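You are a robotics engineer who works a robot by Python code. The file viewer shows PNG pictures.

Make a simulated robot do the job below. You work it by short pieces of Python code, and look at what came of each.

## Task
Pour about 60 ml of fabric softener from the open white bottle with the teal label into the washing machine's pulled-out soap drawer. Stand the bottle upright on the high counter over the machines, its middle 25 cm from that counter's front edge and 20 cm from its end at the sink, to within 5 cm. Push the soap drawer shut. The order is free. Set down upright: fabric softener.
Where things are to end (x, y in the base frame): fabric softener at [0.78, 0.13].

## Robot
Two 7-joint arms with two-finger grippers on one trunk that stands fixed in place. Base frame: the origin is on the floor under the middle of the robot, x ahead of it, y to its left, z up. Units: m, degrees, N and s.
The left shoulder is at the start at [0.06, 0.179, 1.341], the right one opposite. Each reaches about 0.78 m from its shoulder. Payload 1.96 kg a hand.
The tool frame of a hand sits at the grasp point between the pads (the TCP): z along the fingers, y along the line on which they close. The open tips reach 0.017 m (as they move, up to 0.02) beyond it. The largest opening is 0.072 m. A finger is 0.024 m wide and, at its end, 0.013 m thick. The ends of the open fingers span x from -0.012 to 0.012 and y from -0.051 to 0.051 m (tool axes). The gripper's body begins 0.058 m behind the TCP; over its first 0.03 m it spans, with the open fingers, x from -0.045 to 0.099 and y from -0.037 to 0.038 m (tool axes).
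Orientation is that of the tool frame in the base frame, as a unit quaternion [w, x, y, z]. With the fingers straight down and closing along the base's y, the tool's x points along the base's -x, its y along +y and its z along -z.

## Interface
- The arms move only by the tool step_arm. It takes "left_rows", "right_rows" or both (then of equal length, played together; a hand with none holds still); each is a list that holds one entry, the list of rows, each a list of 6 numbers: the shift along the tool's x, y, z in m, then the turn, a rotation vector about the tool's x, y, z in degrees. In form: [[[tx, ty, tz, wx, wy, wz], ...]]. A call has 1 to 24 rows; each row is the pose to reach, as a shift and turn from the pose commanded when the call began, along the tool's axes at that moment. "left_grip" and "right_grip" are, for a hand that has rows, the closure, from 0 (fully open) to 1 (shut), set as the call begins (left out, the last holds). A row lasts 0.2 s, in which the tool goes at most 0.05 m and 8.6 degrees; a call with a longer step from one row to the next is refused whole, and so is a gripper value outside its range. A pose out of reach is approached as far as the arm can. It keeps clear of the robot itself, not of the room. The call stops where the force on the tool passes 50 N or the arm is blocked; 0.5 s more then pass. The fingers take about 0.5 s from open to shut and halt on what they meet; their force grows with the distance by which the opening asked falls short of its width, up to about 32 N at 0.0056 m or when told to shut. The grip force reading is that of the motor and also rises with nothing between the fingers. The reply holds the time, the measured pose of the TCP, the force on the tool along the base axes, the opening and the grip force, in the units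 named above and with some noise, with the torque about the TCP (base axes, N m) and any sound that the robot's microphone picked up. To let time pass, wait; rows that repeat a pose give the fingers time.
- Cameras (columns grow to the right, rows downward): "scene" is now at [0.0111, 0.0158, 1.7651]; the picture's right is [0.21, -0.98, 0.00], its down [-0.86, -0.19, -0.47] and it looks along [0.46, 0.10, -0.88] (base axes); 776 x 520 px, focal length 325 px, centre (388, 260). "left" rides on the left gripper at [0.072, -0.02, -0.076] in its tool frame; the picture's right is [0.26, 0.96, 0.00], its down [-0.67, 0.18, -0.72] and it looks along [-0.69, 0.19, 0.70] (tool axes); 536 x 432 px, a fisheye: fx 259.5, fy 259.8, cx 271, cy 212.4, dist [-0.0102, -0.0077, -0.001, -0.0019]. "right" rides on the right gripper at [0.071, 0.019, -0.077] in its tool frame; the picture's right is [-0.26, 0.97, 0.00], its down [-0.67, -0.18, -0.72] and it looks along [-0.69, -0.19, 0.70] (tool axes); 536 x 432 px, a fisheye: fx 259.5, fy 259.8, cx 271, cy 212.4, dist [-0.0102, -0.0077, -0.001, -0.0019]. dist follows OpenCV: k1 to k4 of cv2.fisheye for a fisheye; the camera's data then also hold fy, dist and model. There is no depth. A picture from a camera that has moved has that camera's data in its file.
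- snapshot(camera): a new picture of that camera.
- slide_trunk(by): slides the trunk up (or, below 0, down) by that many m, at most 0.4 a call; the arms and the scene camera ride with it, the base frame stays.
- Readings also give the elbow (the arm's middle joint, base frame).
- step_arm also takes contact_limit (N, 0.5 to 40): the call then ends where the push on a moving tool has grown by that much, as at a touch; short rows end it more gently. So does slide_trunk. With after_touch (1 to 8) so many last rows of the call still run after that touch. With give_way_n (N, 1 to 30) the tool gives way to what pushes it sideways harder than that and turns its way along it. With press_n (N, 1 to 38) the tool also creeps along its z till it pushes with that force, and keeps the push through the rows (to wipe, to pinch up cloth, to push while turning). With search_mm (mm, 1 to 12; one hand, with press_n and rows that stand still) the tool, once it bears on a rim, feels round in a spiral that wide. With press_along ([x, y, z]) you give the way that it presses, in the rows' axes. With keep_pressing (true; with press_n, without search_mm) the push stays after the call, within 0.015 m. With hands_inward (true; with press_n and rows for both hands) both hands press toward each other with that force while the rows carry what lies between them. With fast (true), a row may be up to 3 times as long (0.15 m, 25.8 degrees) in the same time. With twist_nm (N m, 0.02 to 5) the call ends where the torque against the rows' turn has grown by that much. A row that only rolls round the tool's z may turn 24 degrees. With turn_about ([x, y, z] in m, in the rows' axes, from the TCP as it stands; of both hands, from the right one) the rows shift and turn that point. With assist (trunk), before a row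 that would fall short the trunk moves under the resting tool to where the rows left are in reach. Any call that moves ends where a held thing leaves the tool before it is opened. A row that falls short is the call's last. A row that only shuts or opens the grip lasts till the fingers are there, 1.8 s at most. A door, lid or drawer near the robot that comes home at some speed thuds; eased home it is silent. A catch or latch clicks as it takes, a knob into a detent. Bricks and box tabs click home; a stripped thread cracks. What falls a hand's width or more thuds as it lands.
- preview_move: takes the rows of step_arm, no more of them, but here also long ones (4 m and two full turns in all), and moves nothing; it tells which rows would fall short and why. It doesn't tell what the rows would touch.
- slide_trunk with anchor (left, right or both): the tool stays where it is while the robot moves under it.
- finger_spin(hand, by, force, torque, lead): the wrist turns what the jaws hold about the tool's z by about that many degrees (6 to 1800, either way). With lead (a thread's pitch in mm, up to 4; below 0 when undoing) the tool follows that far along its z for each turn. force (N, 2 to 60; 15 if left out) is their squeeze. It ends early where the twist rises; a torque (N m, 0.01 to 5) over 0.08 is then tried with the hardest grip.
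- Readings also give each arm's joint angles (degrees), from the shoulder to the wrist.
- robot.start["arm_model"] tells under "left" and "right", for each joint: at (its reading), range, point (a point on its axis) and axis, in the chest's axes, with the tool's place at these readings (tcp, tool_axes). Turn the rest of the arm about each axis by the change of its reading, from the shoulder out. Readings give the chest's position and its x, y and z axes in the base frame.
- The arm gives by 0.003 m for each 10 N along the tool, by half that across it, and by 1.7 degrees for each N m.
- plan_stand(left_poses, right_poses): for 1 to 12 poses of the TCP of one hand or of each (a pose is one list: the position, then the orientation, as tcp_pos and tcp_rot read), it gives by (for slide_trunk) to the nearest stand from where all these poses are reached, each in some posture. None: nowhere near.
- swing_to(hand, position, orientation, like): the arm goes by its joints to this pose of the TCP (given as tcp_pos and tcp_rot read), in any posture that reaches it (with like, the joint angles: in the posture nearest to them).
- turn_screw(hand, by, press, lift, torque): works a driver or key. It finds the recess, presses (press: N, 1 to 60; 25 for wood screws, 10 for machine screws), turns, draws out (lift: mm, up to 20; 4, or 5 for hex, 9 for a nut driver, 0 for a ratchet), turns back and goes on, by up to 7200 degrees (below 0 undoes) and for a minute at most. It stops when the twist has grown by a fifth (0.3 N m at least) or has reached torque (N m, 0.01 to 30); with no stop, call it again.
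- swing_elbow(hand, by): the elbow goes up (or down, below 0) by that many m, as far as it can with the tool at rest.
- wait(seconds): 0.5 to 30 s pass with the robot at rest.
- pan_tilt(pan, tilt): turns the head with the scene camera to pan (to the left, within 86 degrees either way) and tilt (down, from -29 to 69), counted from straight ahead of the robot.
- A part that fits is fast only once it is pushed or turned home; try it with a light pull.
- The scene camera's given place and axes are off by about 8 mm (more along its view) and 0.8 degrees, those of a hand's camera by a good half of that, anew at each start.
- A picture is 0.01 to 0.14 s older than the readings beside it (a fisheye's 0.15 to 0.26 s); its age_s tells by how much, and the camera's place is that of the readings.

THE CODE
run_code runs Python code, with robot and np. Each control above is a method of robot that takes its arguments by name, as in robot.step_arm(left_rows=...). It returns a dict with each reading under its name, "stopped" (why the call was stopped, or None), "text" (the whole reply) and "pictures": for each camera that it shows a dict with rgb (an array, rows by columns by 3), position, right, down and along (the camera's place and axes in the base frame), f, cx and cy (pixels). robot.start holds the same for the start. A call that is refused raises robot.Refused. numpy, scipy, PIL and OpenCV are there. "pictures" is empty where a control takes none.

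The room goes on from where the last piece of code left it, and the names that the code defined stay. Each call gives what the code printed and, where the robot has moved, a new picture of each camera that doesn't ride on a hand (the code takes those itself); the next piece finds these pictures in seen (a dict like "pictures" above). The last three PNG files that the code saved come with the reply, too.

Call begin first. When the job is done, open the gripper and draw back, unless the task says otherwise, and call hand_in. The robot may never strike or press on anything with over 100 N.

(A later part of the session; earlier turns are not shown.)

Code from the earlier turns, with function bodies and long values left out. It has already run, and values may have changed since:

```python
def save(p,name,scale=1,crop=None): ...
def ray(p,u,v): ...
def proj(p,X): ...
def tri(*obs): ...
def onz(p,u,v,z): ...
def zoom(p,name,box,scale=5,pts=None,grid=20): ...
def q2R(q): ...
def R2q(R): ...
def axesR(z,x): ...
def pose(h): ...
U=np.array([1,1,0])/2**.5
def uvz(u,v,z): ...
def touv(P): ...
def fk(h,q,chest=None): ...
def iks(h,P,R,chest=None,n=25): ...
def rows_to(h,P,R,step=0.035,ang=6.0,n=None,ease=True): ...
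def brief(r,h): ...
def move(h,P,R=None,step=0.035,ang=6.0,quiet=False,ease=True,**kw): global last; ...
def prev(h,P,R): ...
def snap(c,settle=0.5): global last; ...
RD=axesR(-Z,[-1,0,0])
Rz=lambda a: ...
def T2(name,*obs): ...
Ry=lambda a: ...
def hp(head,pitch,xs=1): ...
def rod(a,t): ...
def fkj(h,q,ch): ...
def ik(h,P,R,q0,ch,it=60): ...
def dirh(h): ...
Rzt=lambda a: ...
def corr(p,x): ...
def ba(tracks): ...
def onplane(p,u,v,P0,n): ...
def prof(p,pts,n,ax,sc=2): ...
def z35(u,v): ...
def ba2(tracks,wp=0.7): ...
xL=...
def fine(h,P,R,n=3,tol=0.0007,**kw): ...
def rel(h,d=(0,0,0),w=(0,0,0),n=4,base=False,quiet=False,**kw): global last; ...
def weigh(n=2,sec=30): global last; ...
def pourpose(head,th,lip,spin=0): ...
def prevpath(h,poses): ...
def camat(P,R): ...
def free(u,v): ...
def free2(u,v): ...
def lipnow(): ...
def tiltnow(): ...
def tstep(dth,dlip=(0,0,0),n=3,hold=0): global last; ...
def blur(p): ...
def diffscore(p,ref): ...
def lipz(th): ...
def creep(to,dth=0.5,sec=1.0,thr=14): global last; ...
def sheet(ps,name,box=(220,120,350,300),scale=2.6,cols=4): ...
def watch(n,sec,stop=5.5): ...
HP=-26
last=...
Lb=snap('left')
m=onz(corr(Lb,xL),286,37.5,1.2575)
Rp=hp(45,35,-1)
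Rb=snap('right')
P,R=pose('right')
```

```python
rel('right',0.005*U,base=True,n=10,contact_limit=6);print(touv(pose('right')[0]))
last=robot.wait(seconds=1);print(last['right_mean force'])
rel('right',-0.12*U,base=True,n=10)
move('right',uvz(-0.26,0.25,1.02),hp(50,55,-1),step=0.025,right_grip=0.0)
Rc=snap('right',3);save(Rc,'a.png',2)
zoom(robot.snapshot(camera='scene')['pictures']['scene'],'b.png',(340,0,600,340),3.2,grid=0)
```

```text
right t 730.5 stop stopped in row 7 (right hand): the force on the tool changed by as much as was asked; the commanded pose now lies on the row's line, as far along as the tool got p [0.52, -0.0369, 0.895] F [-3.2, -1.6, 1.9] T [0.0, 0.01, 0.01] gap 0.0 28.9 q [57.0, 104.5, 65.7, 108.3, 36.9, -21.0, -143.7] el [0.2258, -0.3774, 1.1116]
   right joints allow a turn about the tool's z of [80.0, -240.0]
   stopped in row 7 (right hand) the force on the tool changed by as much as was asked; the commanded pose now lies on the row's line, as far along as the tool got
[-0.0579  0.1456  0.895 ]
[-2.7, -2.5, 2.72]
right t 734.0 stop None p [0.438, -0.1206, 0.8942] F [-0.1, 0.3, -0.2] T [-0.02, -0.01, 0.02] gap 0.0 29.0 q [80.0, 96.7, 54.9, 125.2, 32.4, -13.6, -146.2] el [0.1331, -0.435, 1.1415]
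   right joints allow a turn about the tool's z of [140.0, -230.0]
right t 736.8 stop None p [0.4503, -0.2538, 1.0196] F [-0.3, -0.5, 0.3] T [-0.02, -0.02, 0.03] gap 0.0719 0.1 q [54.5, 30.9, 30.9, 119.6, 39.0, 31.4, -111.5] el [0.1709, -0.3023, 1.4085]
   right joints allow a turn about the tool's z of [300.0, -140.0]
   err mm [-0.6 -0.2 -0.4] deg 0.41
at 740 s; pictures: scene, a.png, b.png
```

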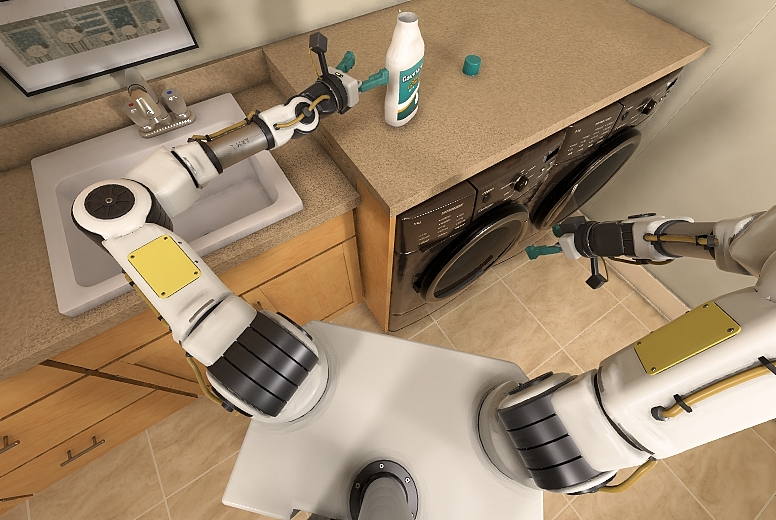

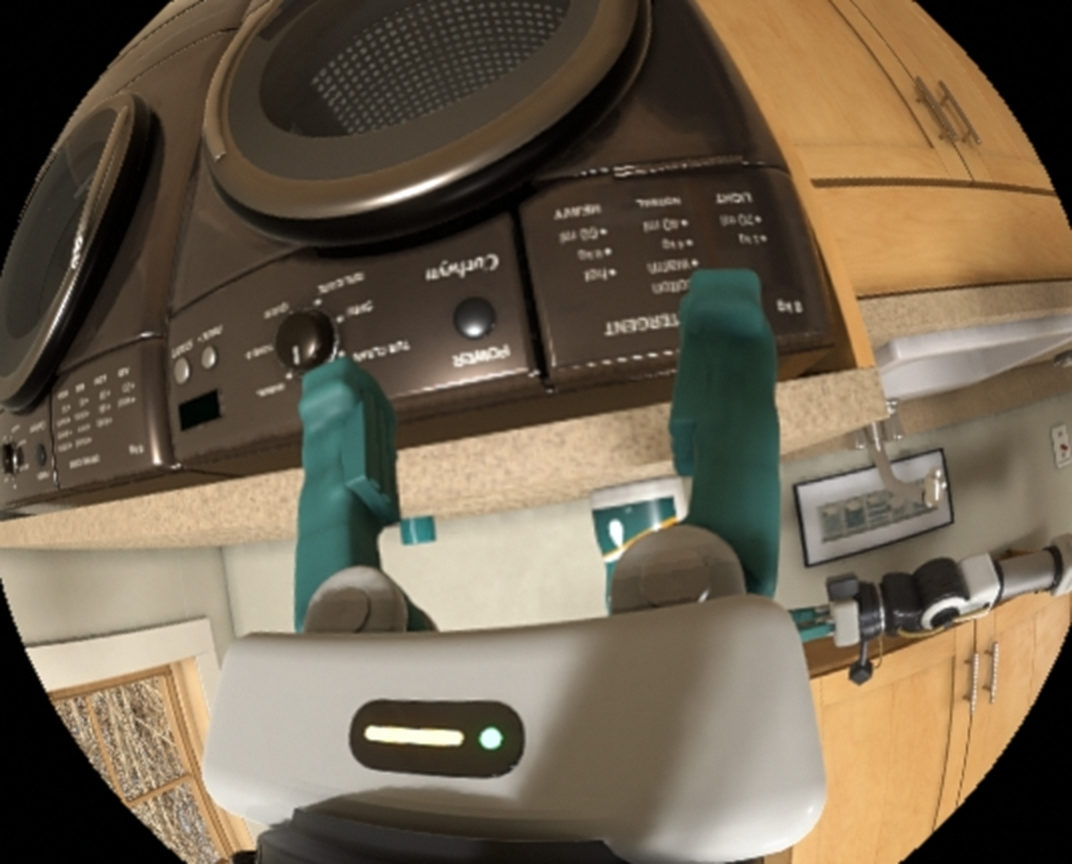

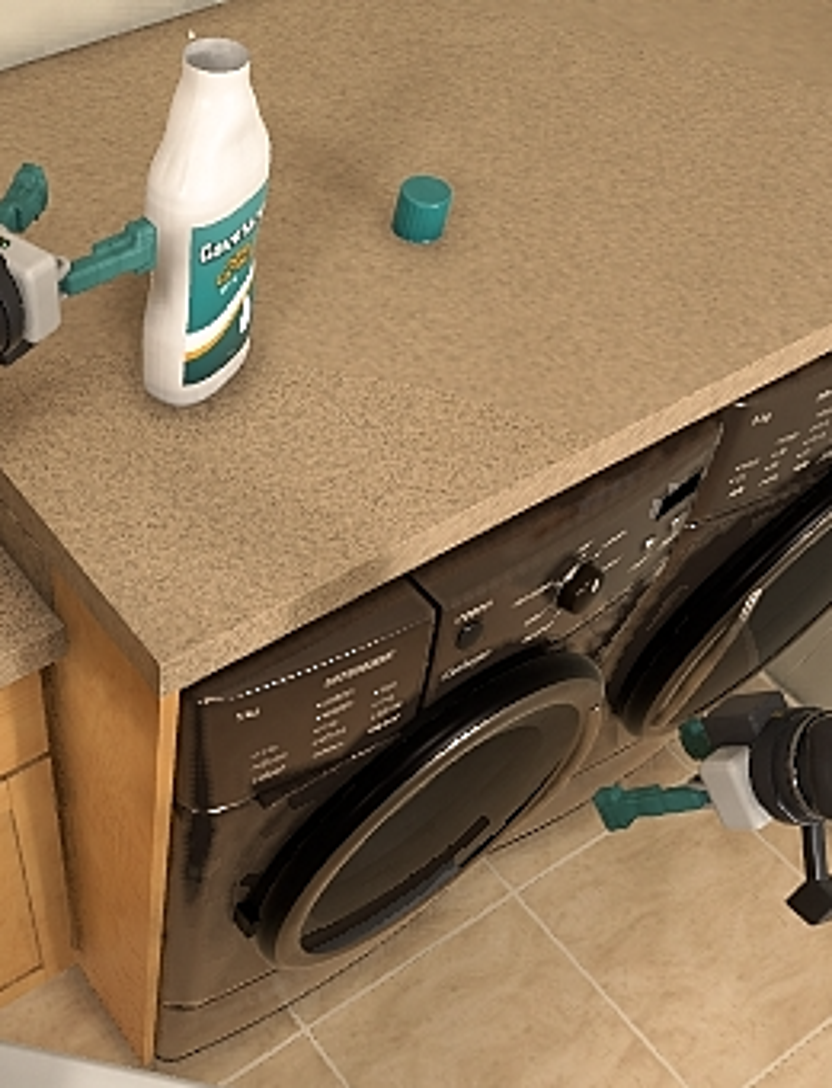

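```python
P,R=pose('left');move('left',P-0.08*dirh(HP)+[0,0,0.04],R,step=0.025)
Lc=snap('left',2);sc=robot.snapshot(camera='scene')['pictures']['scene']
m,e=tri((sc,407.5,17.5),(corr(Lb,xL),286,37.5));print('mouth',m,e)
c=onz(sc,390,209,1.02);b=onz(sc,407.5,17.5,1.2575);print('scene only',b,'from corner',touv(b)-touv(c))
save(Lc,'a.png',1.5)
```

```text
left t 741.7 stop None p [0.5733, 0.2297, 1.2542] F [0.1, 0.1, -0.4] T [-0.01, 0.0, 0.0] gap 0.0719 0.0 q [86.2, 74.5, 93.0, 115.4, 142.0, 5.2, -36.3] el [0.1127, 0.4333, 1.2631]
   left joints allow a turn about the tool's z of [200.0, -230.0]
   err mm [ 0.7 -0.4  0.5] deg 0.16
mouth [0.7663 0.1391 1.2578] [0.0005, 0.0005]
scene only [0.7679 0.1395 1.2575] from corner [0.2457 0.2004 0.2375]
at 744 s; pictures: scene, a.png
```

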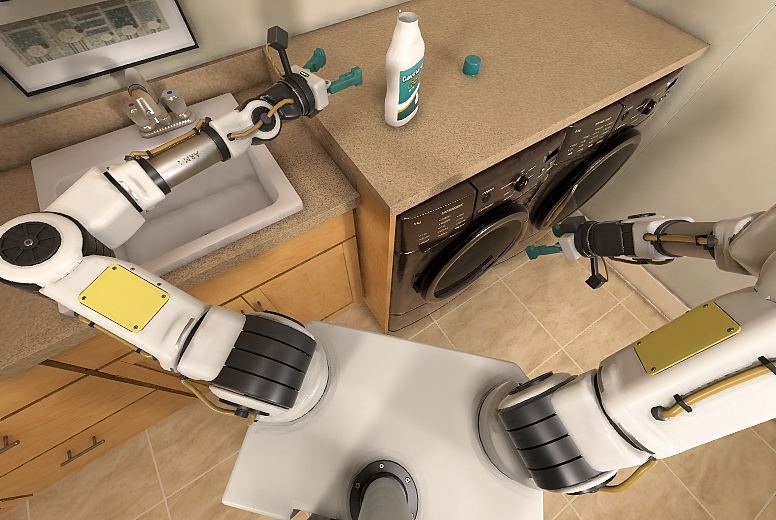

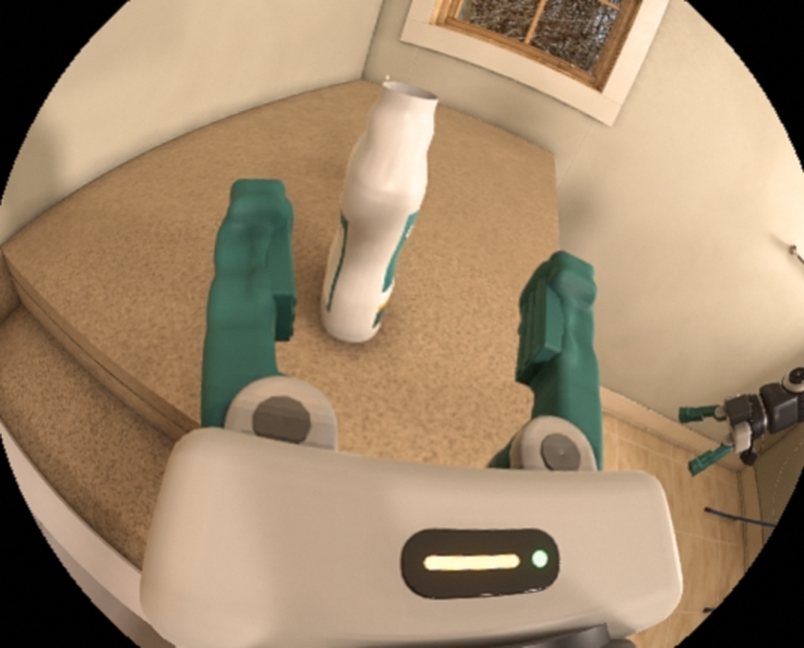

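Request:
hand_in()

```text
Handed in.
```

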